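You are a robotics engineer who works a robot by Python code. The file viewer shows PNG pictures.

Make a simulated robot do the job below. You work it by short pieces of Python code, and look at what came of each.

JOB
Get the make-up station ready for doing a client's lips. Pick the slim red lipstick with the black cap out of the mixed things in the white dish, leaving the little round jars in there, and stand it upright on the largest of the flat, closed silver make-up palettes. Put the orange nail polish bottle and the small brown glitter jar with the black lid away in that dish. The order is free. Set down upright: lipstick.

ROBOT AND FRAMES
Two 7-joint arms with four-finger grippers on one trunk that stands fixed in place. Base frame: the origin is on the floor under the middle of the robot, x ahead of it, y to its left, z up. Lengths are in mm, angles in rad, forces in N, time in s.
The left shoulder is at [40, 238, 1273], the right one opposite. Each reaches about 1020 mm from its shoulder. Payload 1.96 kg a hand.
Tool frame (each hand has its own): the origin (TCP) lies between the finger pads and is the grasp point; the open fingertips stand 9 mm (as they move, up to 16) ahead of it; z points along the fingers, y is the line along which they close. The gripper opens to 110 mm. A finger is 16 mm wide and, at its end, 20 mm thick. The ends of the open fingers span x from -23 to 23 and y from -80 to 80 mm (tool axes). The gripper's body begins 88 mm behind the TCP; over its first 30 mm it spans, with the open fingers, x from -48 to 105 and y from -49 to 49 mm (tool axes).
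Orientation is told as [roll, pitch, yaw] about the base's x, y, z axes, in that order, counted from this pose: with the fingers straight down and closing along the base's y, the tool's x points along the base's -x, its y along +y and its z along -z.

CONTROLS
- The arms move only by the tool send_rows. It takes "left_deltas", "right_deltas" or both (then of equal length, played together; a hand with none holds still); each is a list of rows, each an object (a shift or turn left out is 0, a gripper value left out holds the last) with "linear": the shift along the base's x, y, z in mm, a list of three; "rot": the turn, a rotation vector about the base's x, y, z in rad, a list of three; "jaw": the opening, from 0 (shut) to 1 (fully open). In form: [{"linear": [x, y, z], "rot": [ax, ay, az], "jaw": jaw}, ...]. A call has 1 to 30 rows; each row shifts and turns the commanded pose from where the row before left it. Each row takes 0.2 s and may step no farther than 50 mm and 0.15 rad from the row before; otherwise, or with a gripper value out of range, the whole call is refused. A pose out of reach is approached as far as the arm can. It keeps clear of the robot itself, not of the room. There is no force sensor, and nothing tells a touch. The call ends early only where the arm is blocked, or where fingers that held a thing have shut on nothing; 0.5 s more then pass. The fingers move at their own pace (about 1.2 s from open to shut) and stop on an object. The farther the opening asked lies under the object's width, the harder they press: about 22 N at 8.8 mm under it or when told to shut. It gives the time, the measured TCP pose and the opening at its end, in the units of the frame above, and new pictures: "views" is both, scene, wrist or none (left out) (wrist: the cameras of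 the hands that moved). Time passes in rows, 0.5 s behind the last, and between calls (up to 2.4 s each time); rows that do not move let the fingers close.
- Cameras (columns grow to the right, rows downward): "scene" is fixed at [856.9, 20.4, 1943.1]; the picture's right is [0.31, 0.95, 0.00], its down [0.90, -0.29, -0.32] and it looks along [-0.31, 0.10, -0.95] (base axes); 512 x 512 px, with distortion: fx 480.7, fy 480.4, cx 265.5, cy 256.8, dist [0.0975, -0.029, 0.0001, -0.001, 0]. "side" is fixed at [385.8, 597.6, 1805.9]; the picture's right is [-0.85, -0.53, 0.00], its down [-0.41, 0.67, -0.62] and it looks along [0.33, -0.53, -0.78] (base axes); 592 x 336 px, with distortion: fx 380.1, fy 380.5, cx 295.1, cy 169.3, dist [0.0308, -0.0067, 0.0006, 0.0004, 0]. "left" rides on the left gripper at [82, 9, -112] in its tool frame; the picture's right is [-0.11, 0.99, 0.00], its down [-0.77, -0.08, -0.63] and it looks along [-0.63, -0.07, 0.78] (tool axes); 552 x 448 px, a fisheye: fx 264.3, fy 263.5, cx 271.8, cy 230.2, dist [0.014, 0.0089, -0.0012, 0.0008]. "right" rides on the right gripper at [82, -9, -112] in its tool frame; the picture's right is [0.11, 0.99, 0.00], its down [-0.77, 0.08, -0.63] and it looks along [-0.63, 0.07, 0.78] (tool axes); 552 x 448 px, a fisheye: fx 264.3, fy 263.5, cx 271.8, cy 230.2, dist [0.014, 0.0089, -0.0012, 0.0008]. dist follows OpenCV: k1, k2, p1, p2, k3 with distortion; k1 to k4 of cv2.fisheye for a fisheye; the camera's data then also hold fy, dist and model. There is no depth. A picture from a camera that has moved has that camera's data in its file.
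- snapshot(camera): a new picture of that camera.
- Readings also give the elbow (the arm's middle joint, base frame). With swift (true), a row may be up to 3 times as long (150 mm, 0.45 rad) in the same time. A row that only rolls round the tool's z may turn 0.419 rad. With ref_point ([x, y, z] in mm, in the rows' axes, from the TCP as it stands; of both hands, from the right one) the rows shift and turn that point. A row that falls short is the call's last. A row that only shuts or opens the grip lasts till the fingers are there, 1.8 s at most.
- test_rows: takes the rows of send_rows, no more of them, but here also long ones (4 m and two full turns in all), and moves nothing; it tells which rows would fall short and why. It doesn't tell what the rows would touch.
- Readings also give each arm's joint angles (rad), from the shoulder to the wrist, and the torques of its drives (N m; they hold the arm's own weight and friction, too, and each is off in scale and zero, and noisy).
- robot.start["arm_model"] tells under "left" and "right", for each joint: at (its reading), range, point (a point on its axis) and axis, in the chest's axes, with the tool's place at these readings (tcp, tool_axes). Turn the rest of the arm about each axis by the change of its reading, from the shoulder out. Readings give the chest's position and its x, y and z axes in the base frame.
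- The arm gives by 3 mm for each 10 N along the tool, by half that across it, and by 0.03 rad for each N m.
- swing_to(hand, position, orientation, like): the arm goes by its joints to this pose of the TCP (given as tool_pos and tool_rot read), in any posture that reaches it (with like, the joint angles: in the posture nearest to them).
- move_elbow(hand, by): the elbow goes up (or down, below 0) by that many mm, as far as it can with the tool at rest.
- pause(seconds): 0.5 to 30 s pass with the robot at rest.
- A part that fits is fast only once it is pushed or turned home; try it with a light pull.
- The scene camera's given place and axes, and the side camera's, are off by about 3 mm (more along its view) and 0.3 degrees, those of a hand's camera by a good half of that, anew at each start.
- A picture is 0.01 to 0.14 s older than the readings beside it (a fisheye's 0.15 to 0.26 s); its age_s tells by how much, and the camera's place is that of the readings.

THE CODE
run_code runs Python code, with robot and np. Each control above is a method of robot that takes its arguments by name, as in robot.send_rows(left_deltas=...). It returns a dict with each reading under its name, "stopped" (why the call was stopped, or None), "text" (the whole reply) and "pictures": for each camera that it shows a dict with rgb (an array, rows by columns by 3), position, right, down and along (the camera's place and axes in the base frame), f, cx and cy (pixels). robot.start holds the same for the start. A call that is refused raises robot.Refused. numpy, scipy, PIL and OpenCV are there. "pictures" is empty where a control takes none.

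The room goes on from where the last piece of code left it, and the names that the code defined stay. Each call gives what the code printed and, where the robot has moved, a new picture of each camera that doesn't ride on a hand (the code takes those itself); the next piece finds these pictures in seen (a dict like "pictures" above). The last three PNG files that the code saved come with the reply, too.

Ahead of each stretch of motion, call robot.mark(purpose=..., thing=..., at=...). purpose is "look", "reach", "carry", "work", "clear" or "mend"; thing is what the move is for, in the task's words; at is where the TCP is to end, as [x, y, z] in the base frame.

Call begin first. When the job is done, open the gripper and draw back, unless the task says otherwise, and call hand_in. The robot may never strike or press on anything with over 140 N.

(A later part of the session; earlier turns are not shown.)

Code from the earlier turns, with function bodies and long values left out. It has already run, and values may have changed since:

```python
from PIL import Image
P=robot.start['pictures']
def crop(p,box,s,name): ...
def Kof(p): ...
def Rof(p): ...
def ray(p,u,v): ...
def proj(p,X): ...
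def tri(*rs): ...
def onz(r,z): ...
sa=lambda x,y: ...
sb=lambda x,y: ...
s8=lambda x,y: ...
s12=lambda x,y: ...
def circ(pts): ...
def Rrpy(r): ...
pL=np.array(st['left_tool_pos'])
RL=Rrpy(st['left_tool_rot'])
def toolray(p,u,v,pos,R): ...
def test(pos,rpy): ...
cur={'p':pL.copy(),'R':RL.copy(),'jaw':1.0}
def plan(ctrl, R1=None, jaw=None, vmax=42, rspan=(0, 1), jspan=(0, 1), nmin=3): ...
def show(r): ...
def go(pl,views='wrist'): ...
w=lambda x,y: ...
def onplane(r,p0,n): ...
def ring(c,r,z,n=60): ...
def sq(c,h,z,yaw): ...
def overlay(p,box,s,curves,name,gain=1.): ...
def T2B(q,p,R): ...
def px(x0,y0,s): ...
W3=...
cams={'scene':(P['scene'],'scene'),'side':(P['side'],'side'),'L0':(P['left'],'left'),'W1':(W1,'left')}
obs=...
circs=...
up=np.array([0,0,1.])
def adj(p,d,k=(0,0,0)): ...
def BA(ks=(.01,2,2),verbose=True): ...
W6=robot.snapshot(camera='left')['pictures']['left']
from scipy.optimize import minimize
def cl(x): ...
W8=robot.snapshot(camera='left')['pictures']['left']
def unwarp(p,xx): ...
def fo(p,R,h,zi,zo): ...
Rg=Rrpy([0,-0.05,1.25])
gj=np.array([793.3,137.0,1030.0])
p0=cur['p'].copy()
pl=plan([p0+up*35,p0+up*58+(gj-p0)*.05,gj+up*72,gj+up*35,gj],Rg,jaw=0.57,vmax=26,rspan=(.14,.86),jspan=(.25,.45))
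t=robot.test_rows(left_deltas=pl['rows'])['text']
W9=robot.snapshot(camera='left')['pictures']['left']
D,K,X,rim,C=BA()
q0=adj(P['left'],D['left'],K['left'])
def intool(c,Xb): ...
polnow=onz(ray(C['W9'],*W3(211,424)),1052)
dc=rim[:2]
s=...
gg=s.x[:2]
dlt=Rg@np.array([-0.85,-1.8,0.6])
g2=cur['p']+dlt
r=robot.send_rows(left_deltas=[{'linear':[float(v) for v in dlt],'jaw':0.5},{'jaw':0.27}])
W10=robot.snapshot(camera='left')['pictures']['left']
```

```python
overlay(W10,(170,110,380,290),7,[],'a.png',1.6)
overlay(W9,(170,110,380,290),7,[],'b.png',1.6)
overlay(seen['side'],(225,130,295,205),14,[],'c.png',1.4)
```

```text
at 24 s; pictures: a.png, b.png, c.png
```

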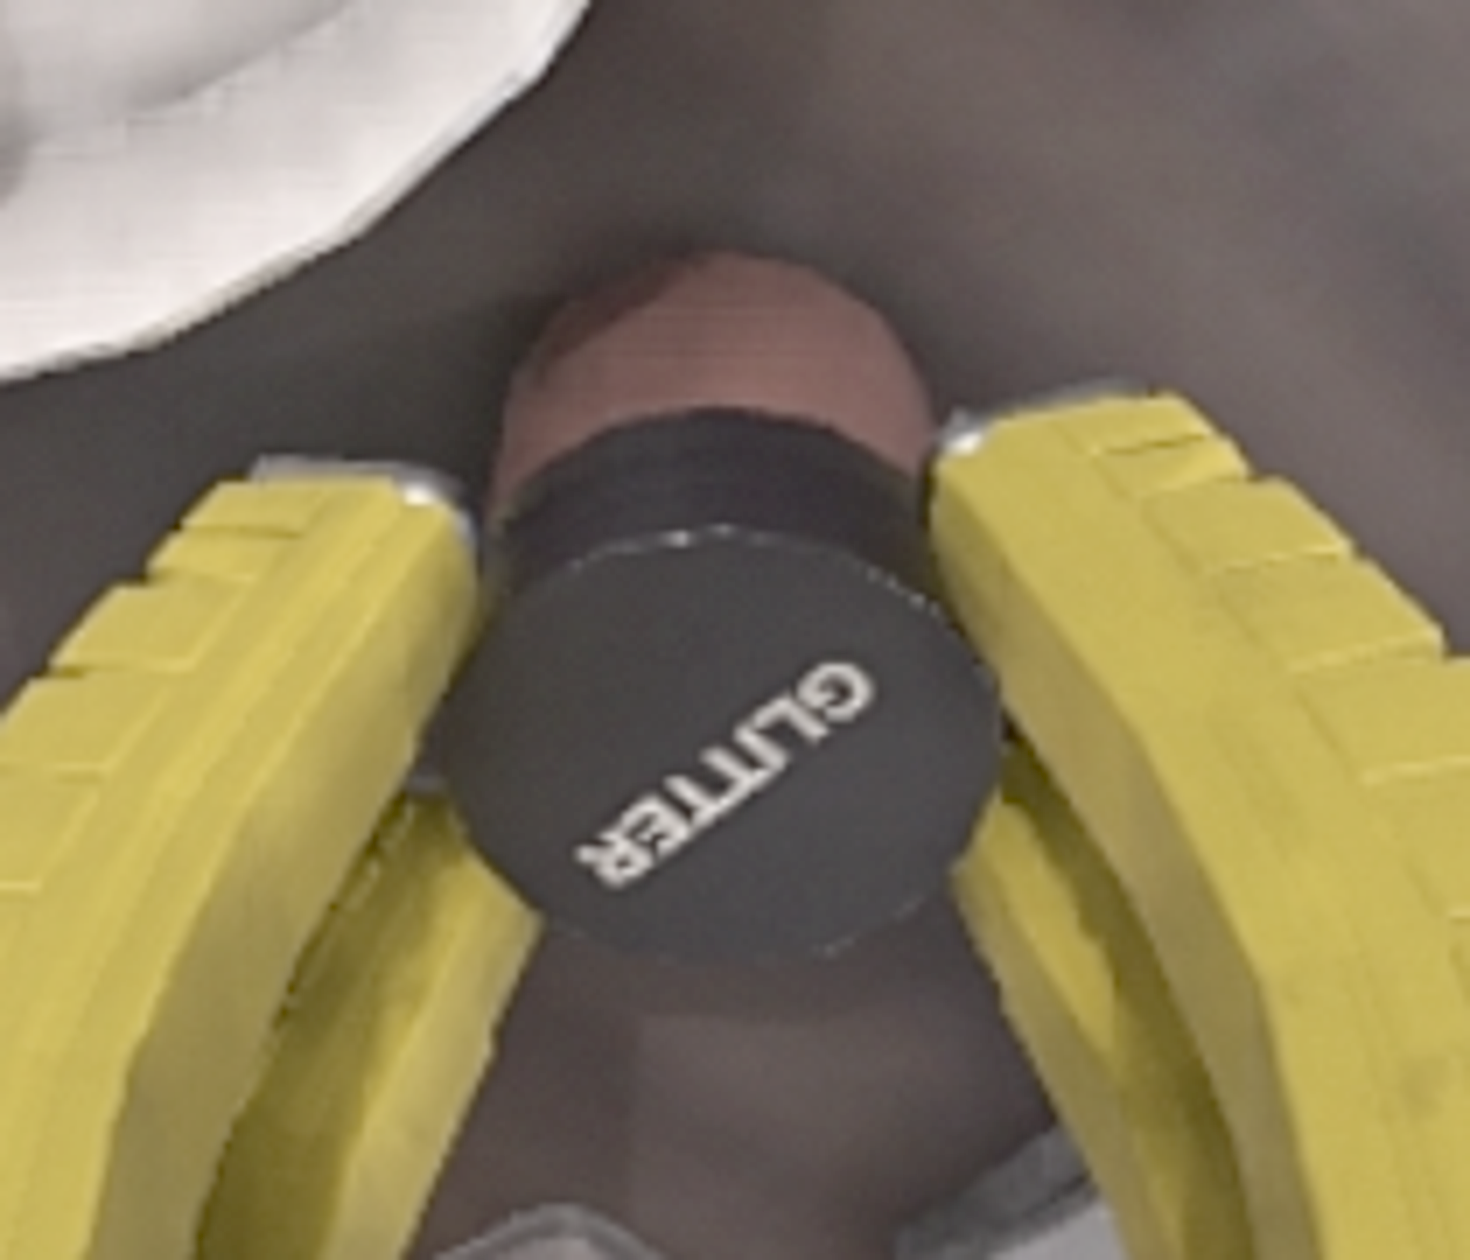

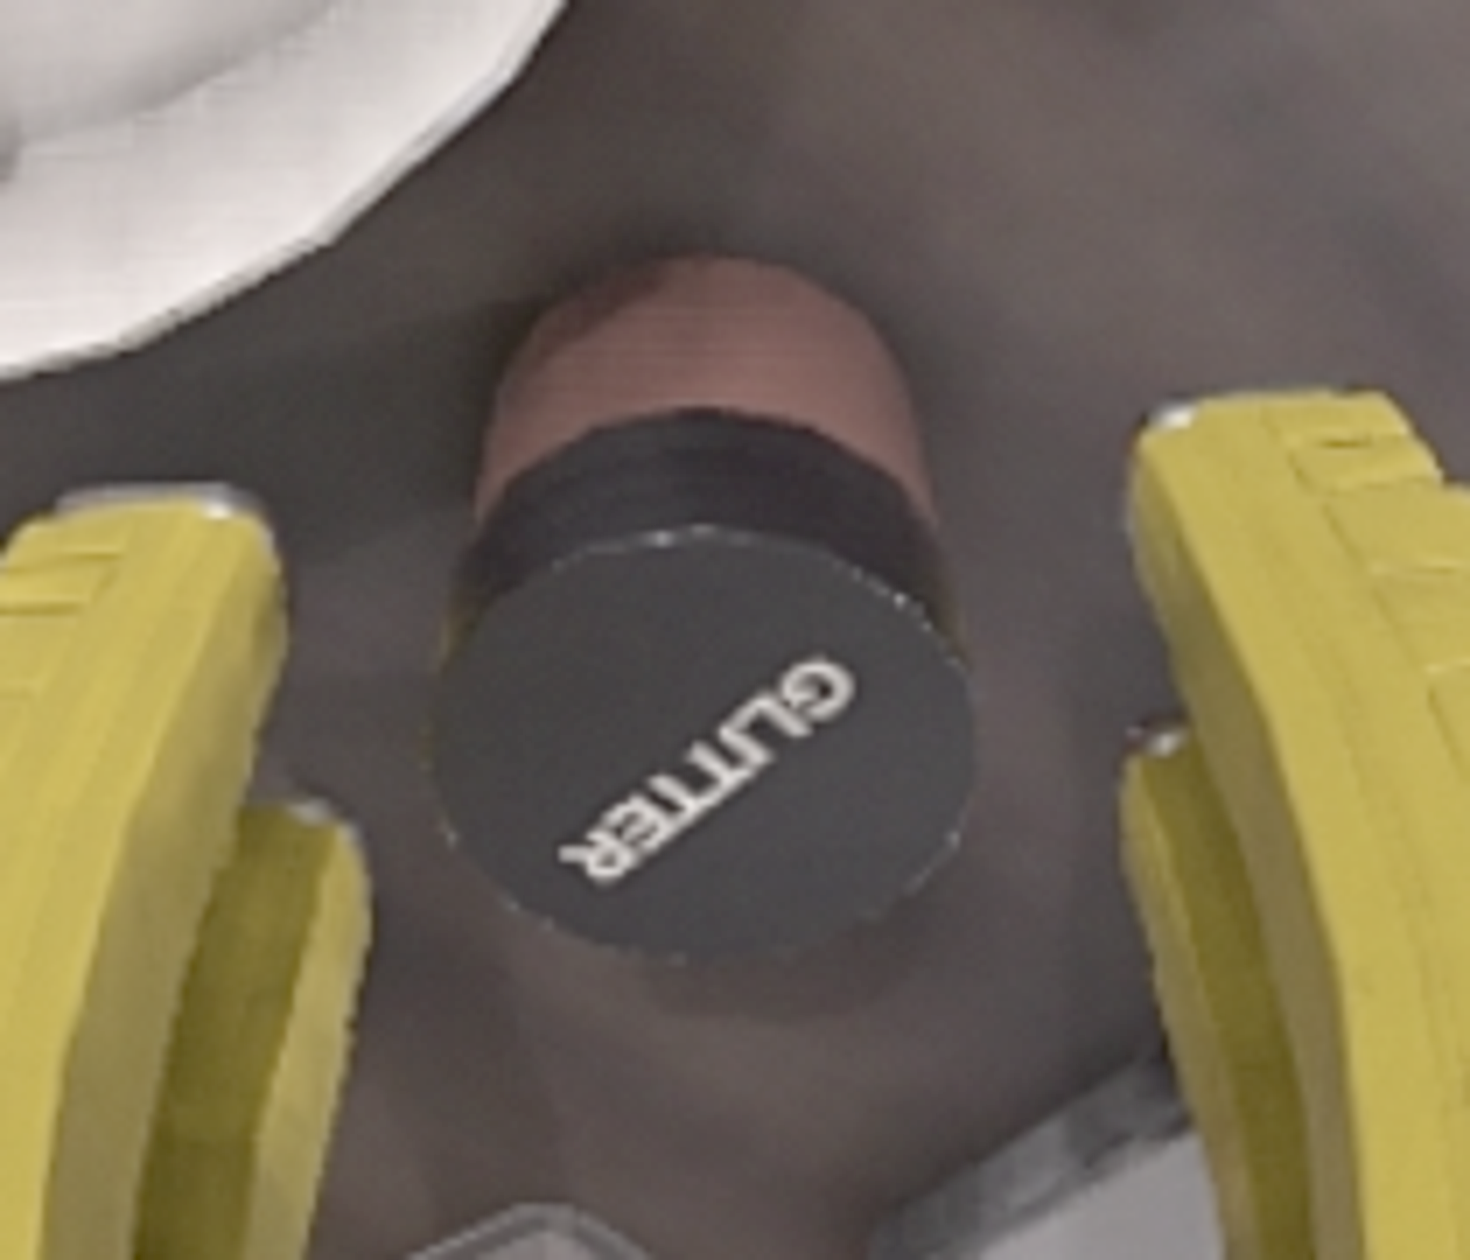

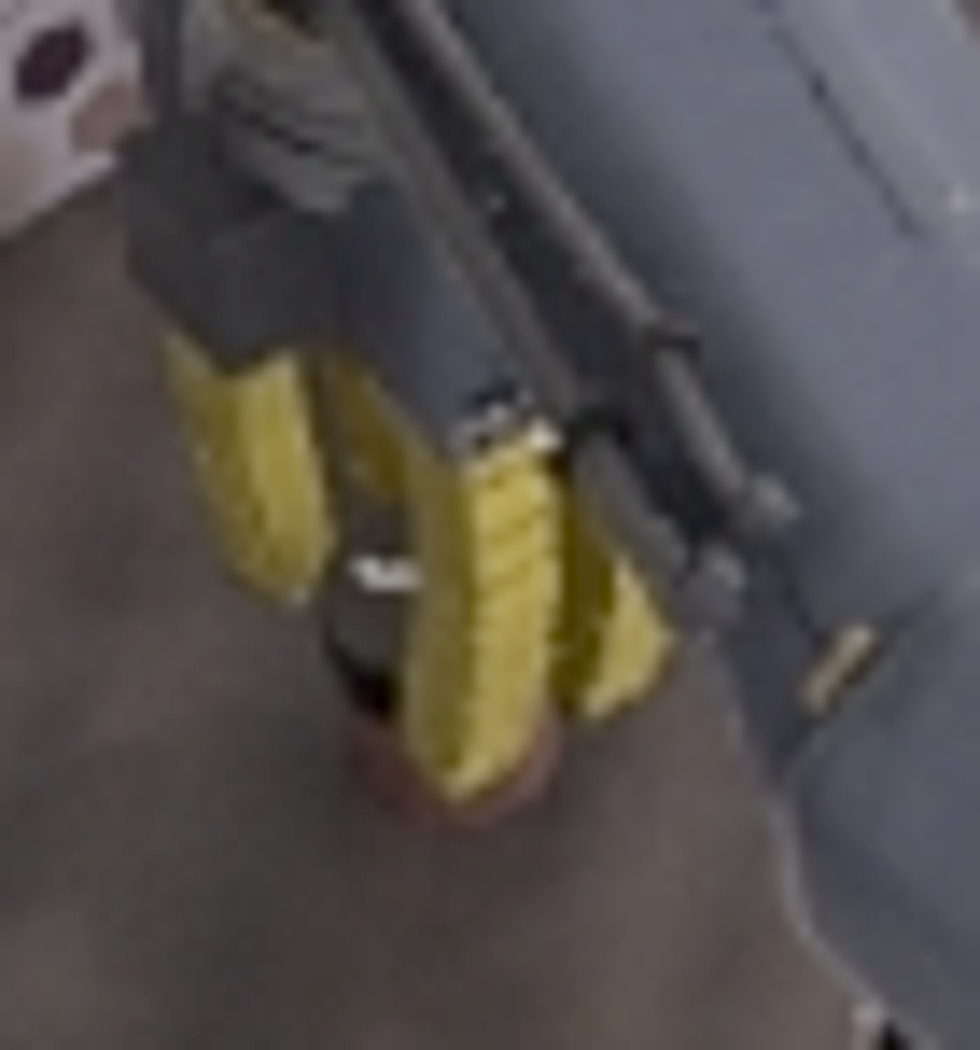

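```python
r=robot.send_rows(left_deltas=[{'jaw':0.21}]);cur['jaw']=0.21;show(r)
assert r['left_grip_width']>30.5
tj=g2+np.r_[gg-X['glit'][:2],4.6]
pl=plan([g2+up*30,g2+up*60,tj+up*56,tj+up*30,tj],Rrpy([0,-0.05,0.42]),vmax=20,rspan=(.17,.8))
print((pl['X']-g2+[795.3,138.3,980]).round(0))
robot.mark(purpose='carry',thing='small brown glitter jar with the black lid',at=[float(v) for v in tj])
r=go(pl)
W11=robot.snapshot(camera='left')['pictures']['left']
overlay(W11,(0,0,552,448),3,[],'a.png',1.2)
Image.fromarray(np.hstack([q['rgb'][100:300,190:350] for q in (W9,W10,W11)])).resize((1920,800),Image.BICUBIC).save('b.png')
crop(robot.snapshot(camera='side')['pictures']['side'],(225,100,315,200),10,'c.png')
```

```text
None 24.3 [796.2, 138.2, 1029.4] [-0.003, -0.05, 1.248] 32.4 cmd [ 795.3  137.3 1029.4] [1.539, 0.166, -1.538, 0.716, -2.281, 1.916, -1.962] [43.72, 1.32, 6.36, 0.02, -0.06, 0.08, -0.2] [480.8, 281.0, 1258.9]
[[ 795.  138.  980.]
 [ 795.  138.  984.]
 [ 795.  138.  997.]
 [ 795.  138. 1015.]
 [ 795.  135. 1032.]
 [ 796.  117. 1039.]
 [ 796.   98. 1040.]
 [ 796.   80. 1040.]
 [ 796.   61. 1038.]
 [ 796.   46. 1029.]
 [ 796.   46. 1011.]
 [ 796.   46.  997.]
 [ 796.   46.  988.]
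 [ 796.   46.  985.]]
None 27.2 [798.6, 45.3, 1035.9] [-0.004, -0.052, 0.42] 32.0 cmd [ 796.2   44.5 1034. ] [1.557, -0.007, -1.569, 0.576, -2.21, 1.854, -2.724] [39.65, 1.07, 4.96, 0.28, -0.16, -0.4, -0.09] [485.5, 202.0, 1266.2]
at 27 s; pictures: scene, side, a.png, b.png, c.png
```

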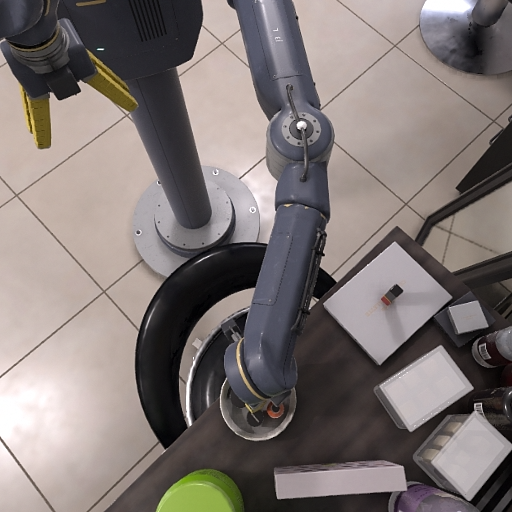

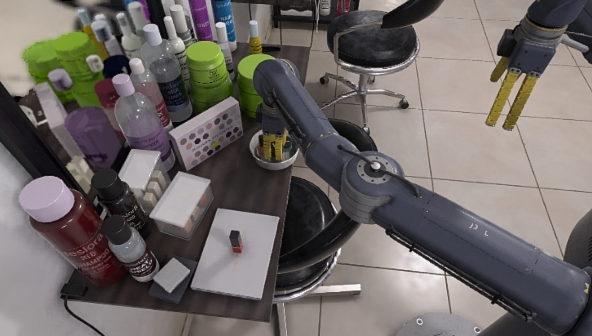

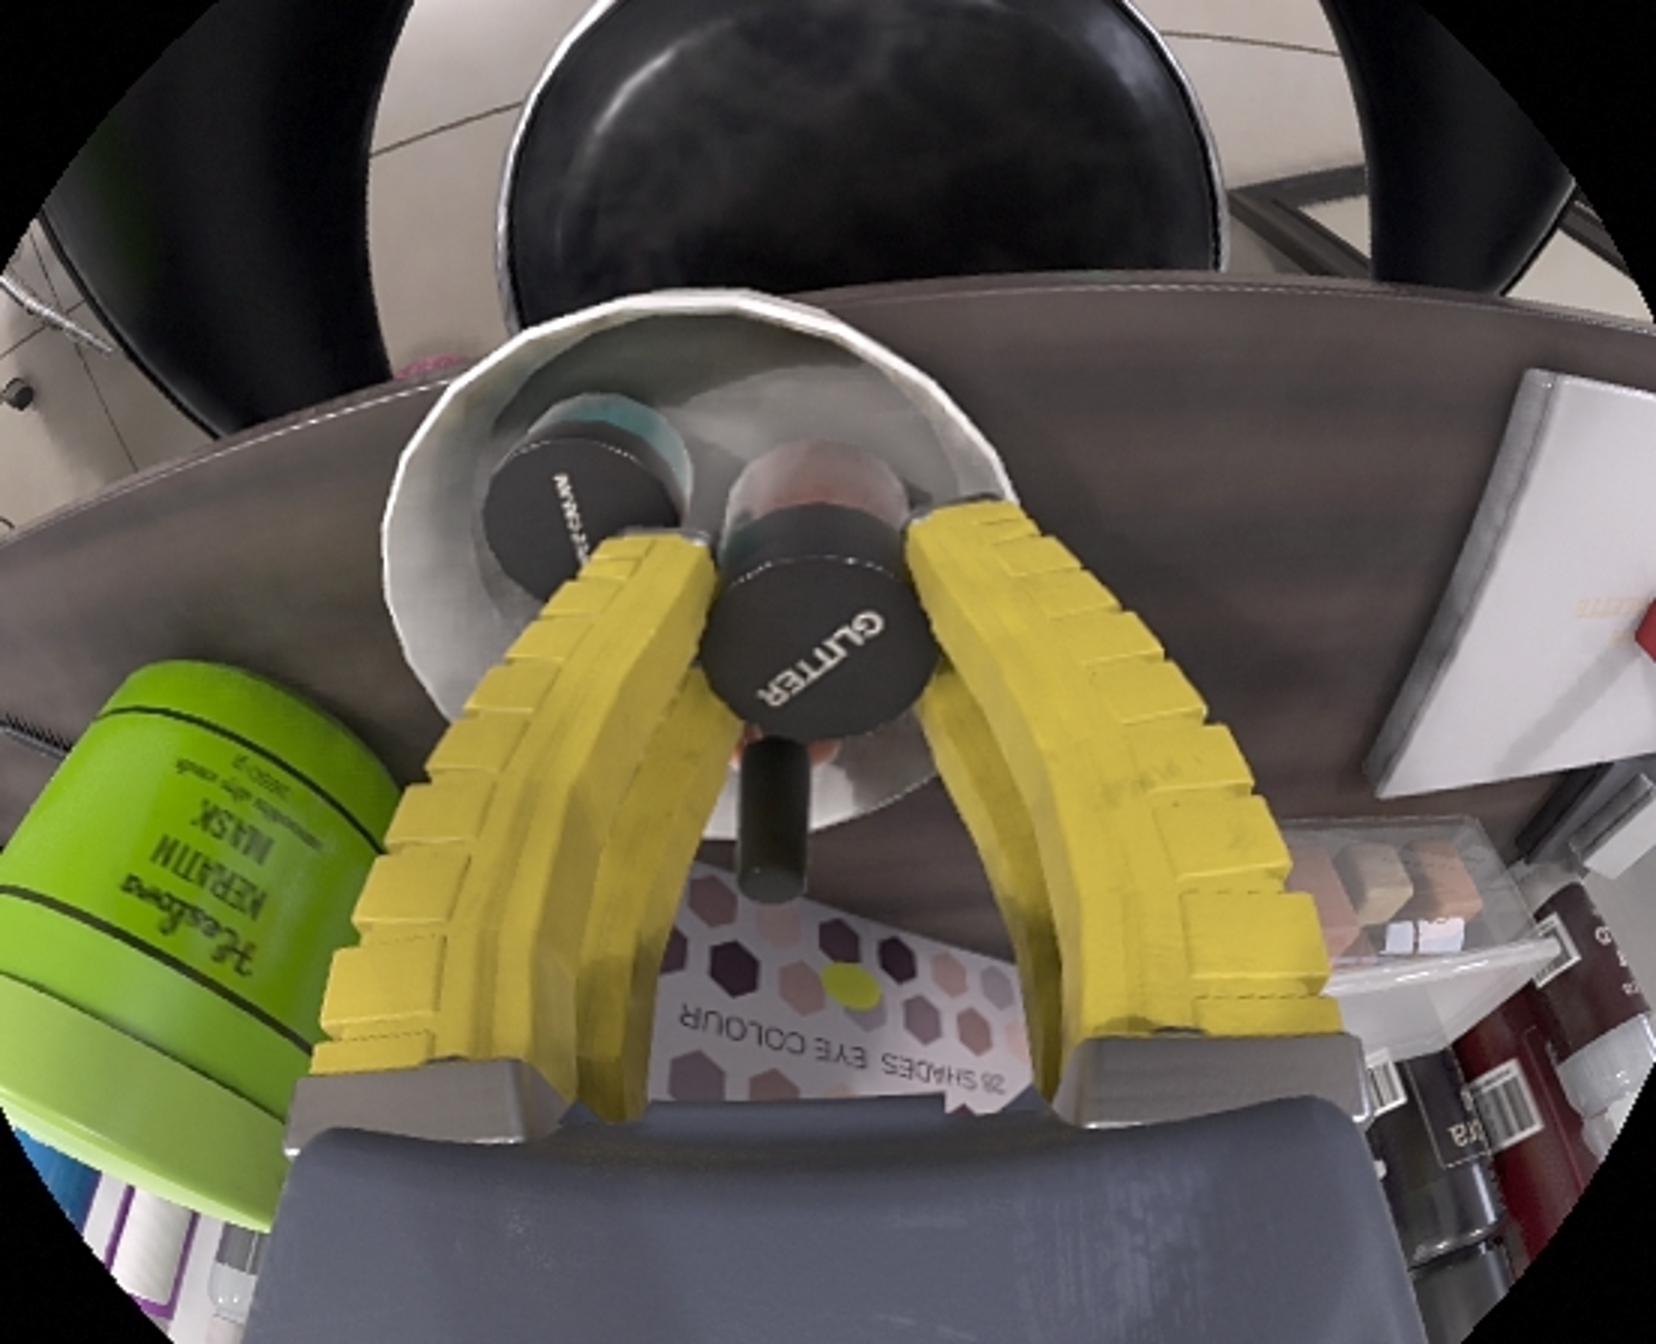

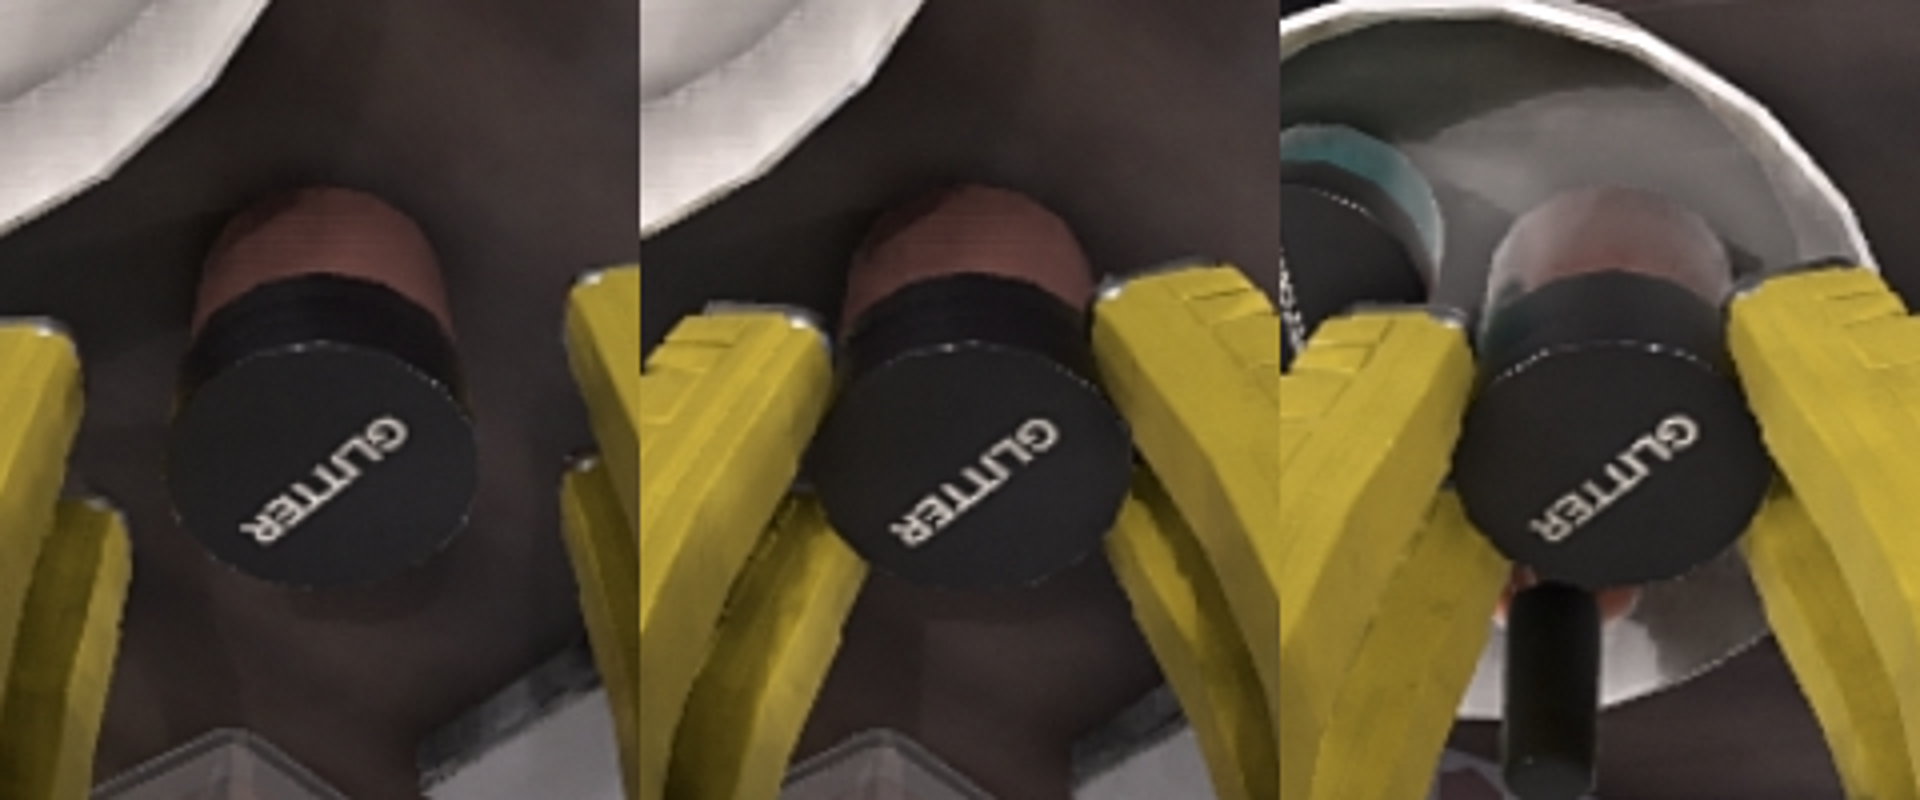

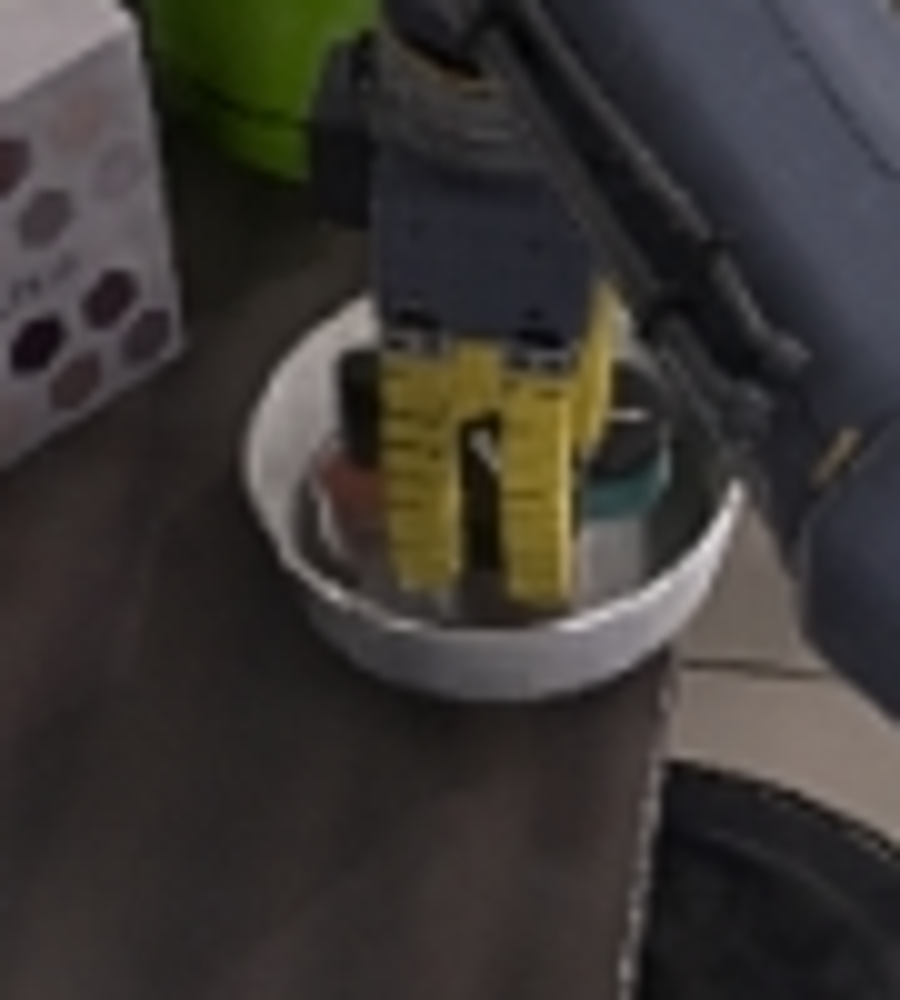

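```python
p0=cur['p'].copy();end=np.array([610,90,1200.])
robot.mark(purpose='clear',thing='small brown glitter jar with the black lid',at=[float(v) for v in end])
cur['jaw']=0.45
pl=plan([p0+up*45,p0+up*105+[-12,0,0],end],jaw=1.0,vmax=36,jspan=(.3,.9))
print(pl['X'].round(0))
pl['rows'].insert(0,{'jaw':0.45})
r=go(pl)
F={k:robot.snapshot(camera=k)['pictures'][k] for k in('scene','side','left')}
Image.fromarray(np.hstack([q['scene']['rgb'][220:,170:] for q in (P,F)])).resize((2052,876),Image.BICUBIC).save('a.png')
Image.fromarray(np.hstack([q['side']['rgb'][90:320,130:330] for q in (P,F)])).resize((2000,1150),Image.BICUBIC).save('b.png')
crop(F['left'],(0,0,552,448),3,'c.png')
```

```text
[[ 796.   45. 1034.]
 [ 796.   45. 1043.]
 [ 795.   45. 1068.]
 [ 792.   45. 1101.]
 [ 775.   48. 1127.]
 [ 747.   55. 1144.]
 [ 718.   62. 1158.]
 [ 689.   70. 1171.]
 [ 659.   77. 1182.]
 [ 633.   84. 1192.]
 [ 616.   88. 1198.]
 [ 610.   90. 1200.]]
None 30.4 [610.9, 90.5, 1200.4] [-0.004, -0.055, 0.419] 109.5 cmd [ 610.   90. 1200.] [1.794, 0.424, -1.492, 1.599, -2.161, 2.149, -2.276] [35.62, 0.53, 9.37, -3.02, -0.05, -0.03, -0.19] [448.2, 390.4, 1367.7]
at 30 s; pictures: scene, side, b.png, c.png
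```

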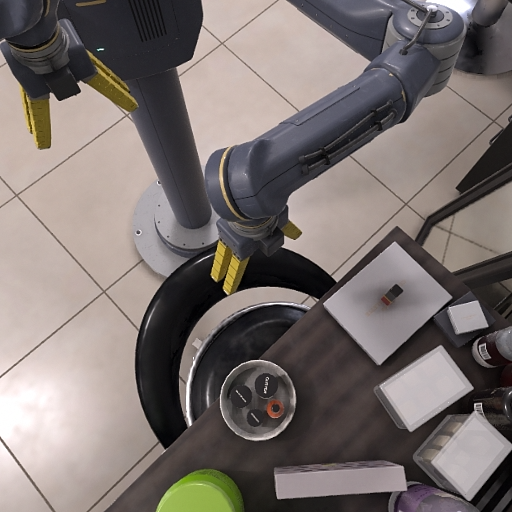

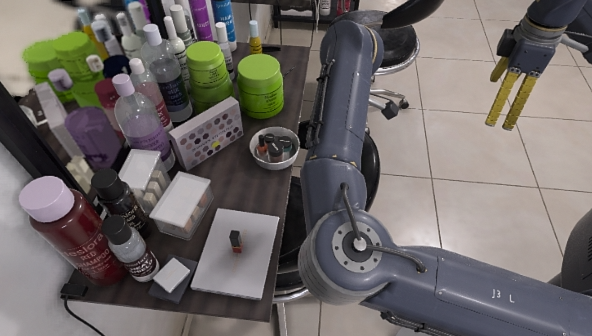

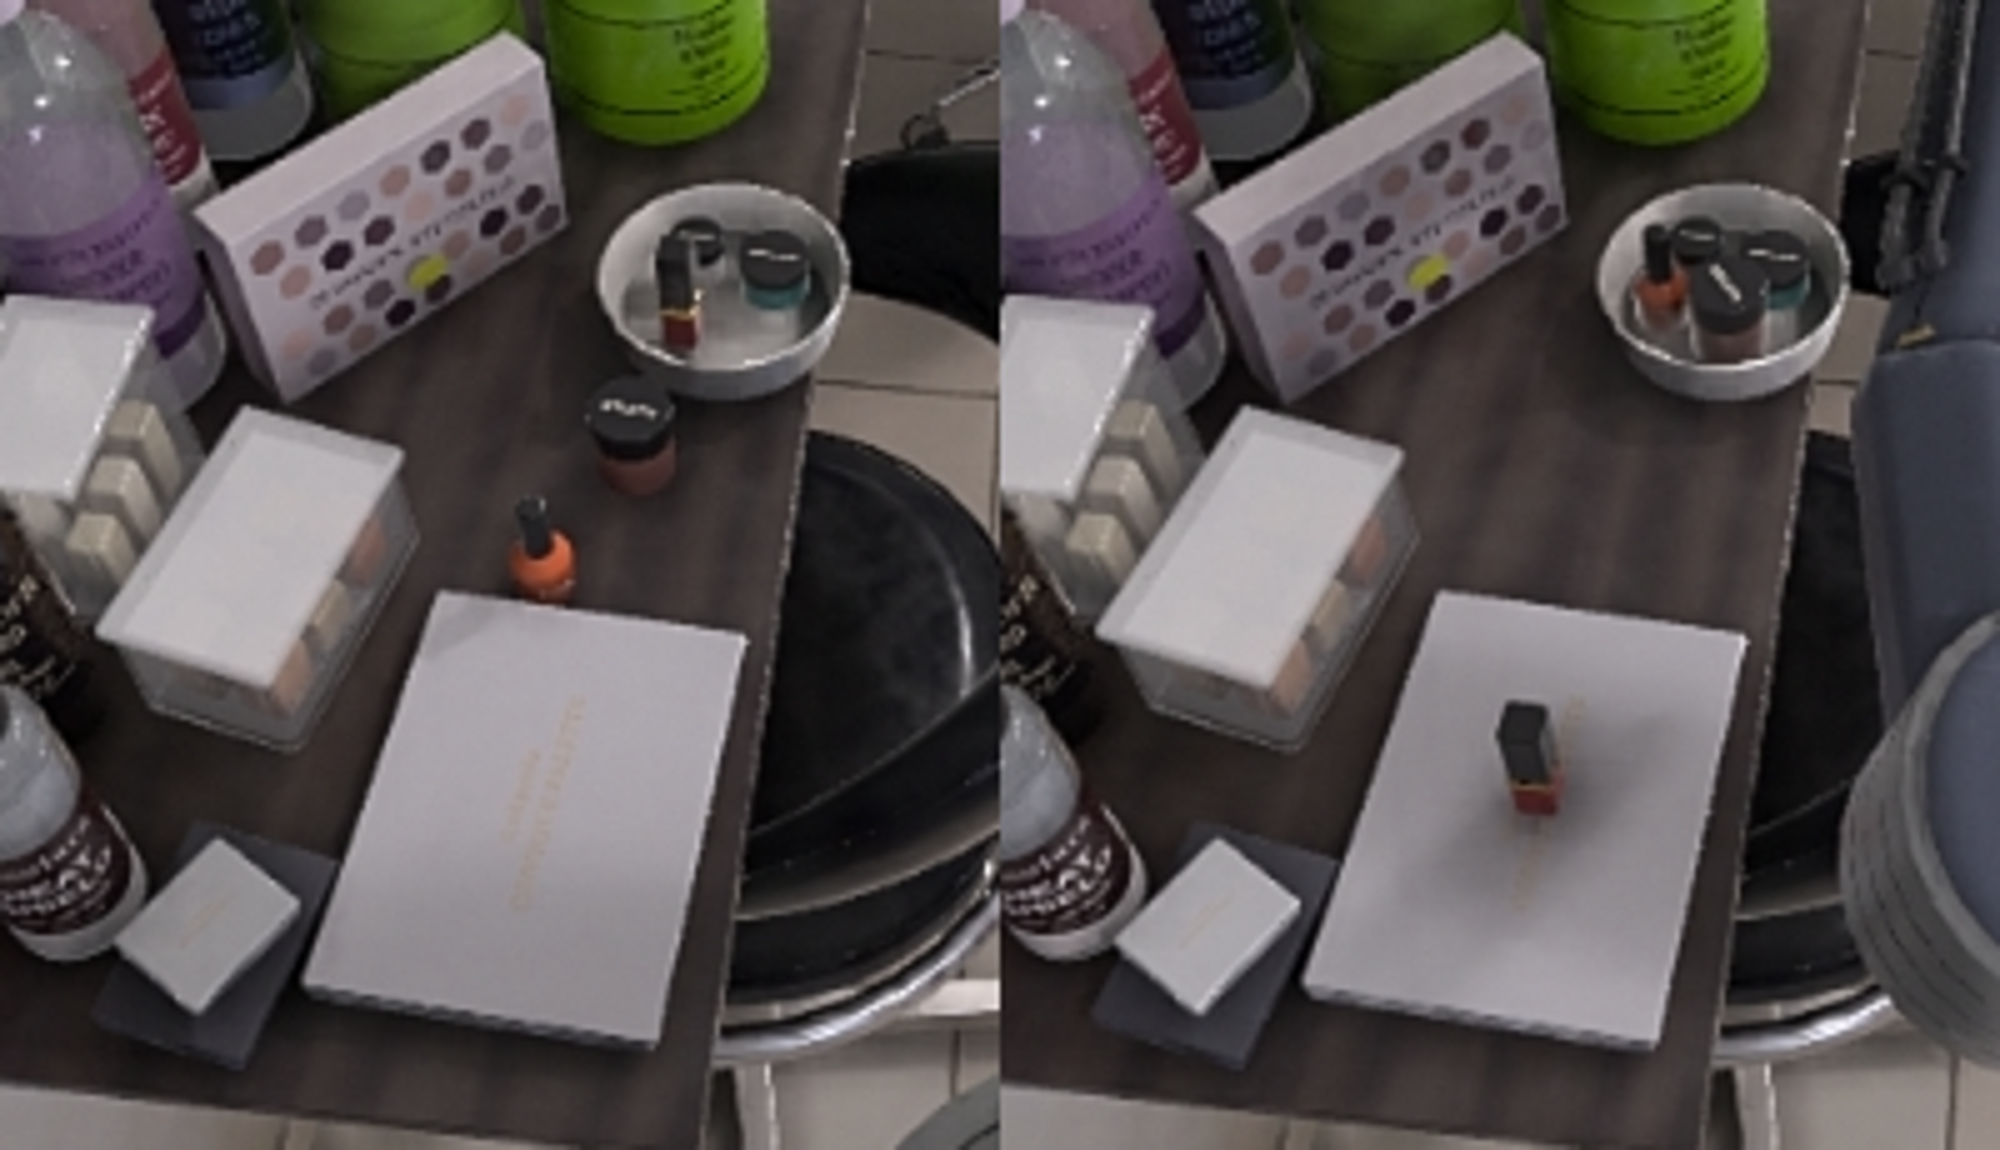

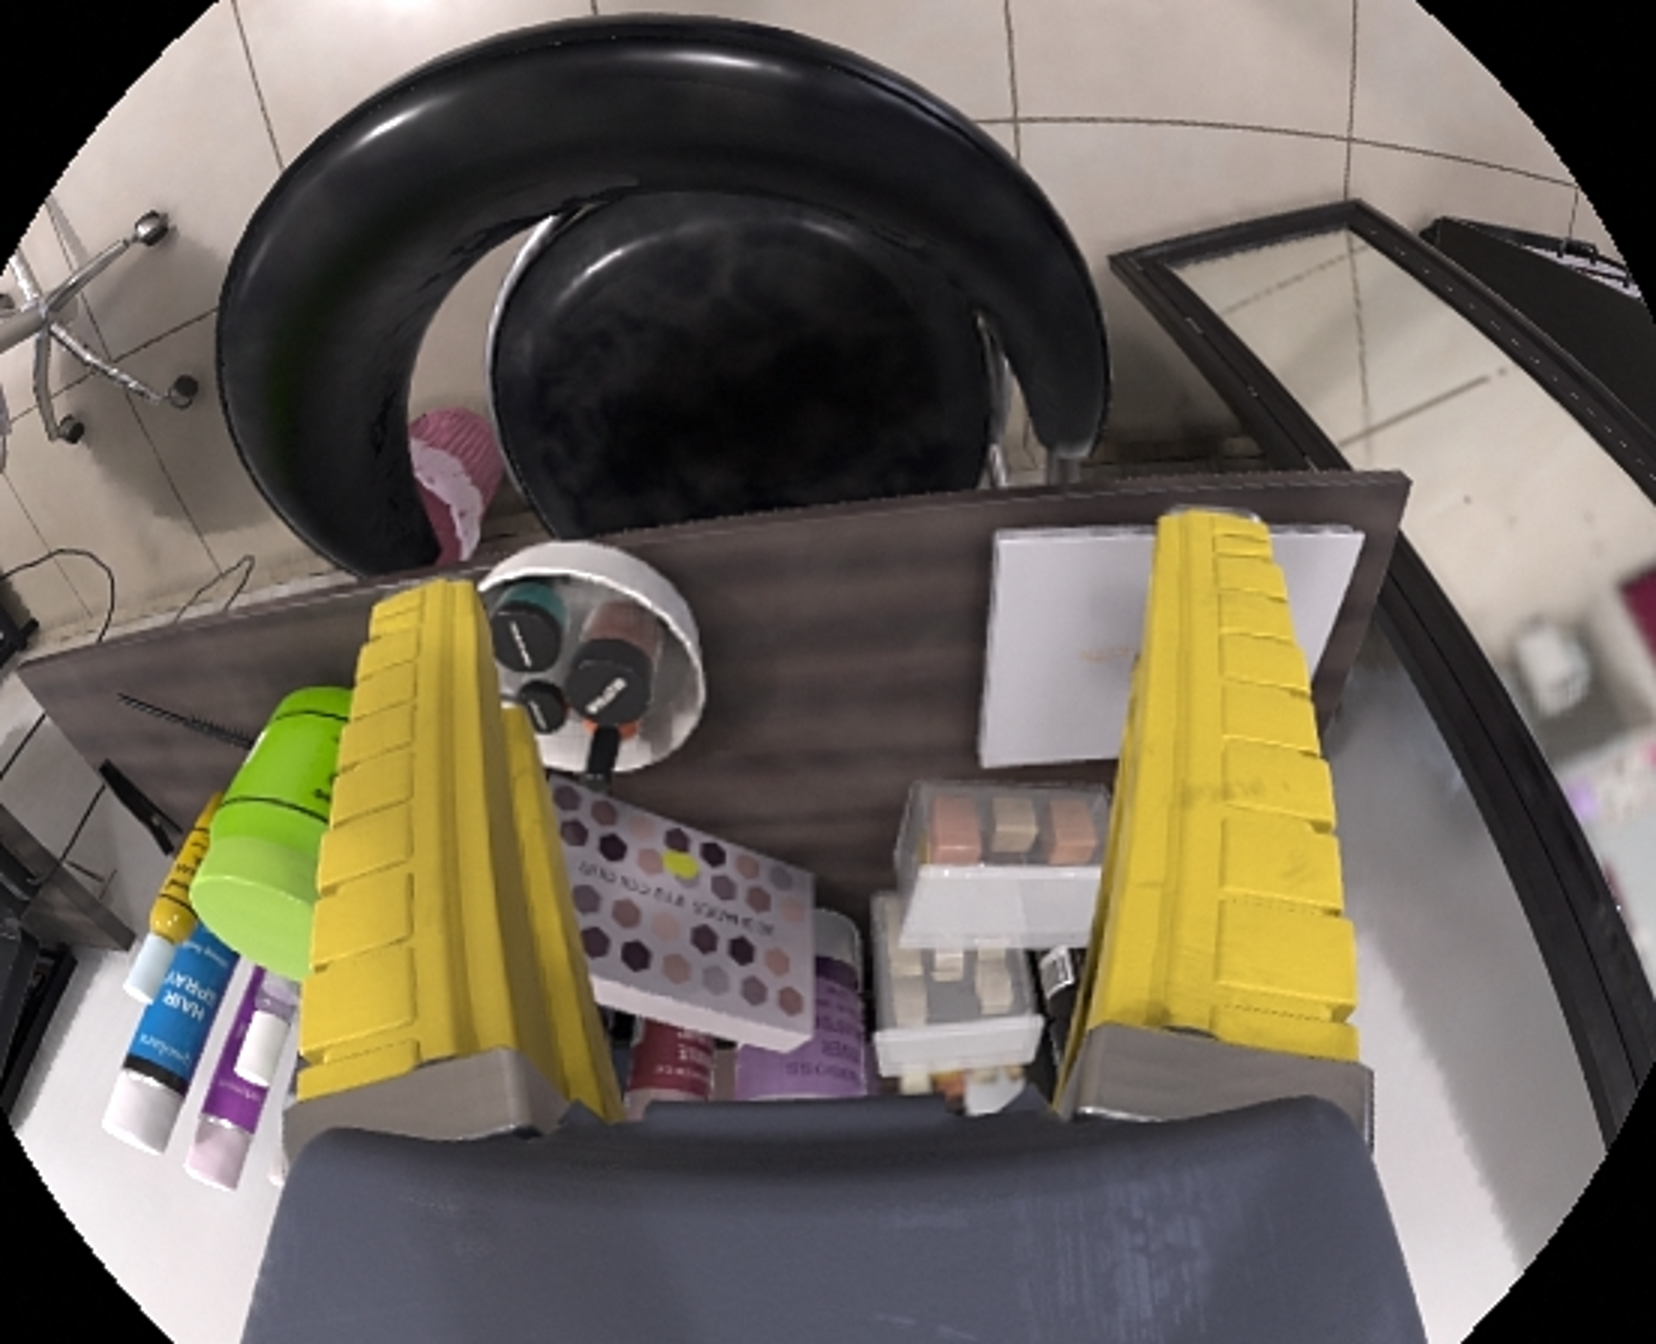

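Request:
hand_in()

```text
Handed in.
```

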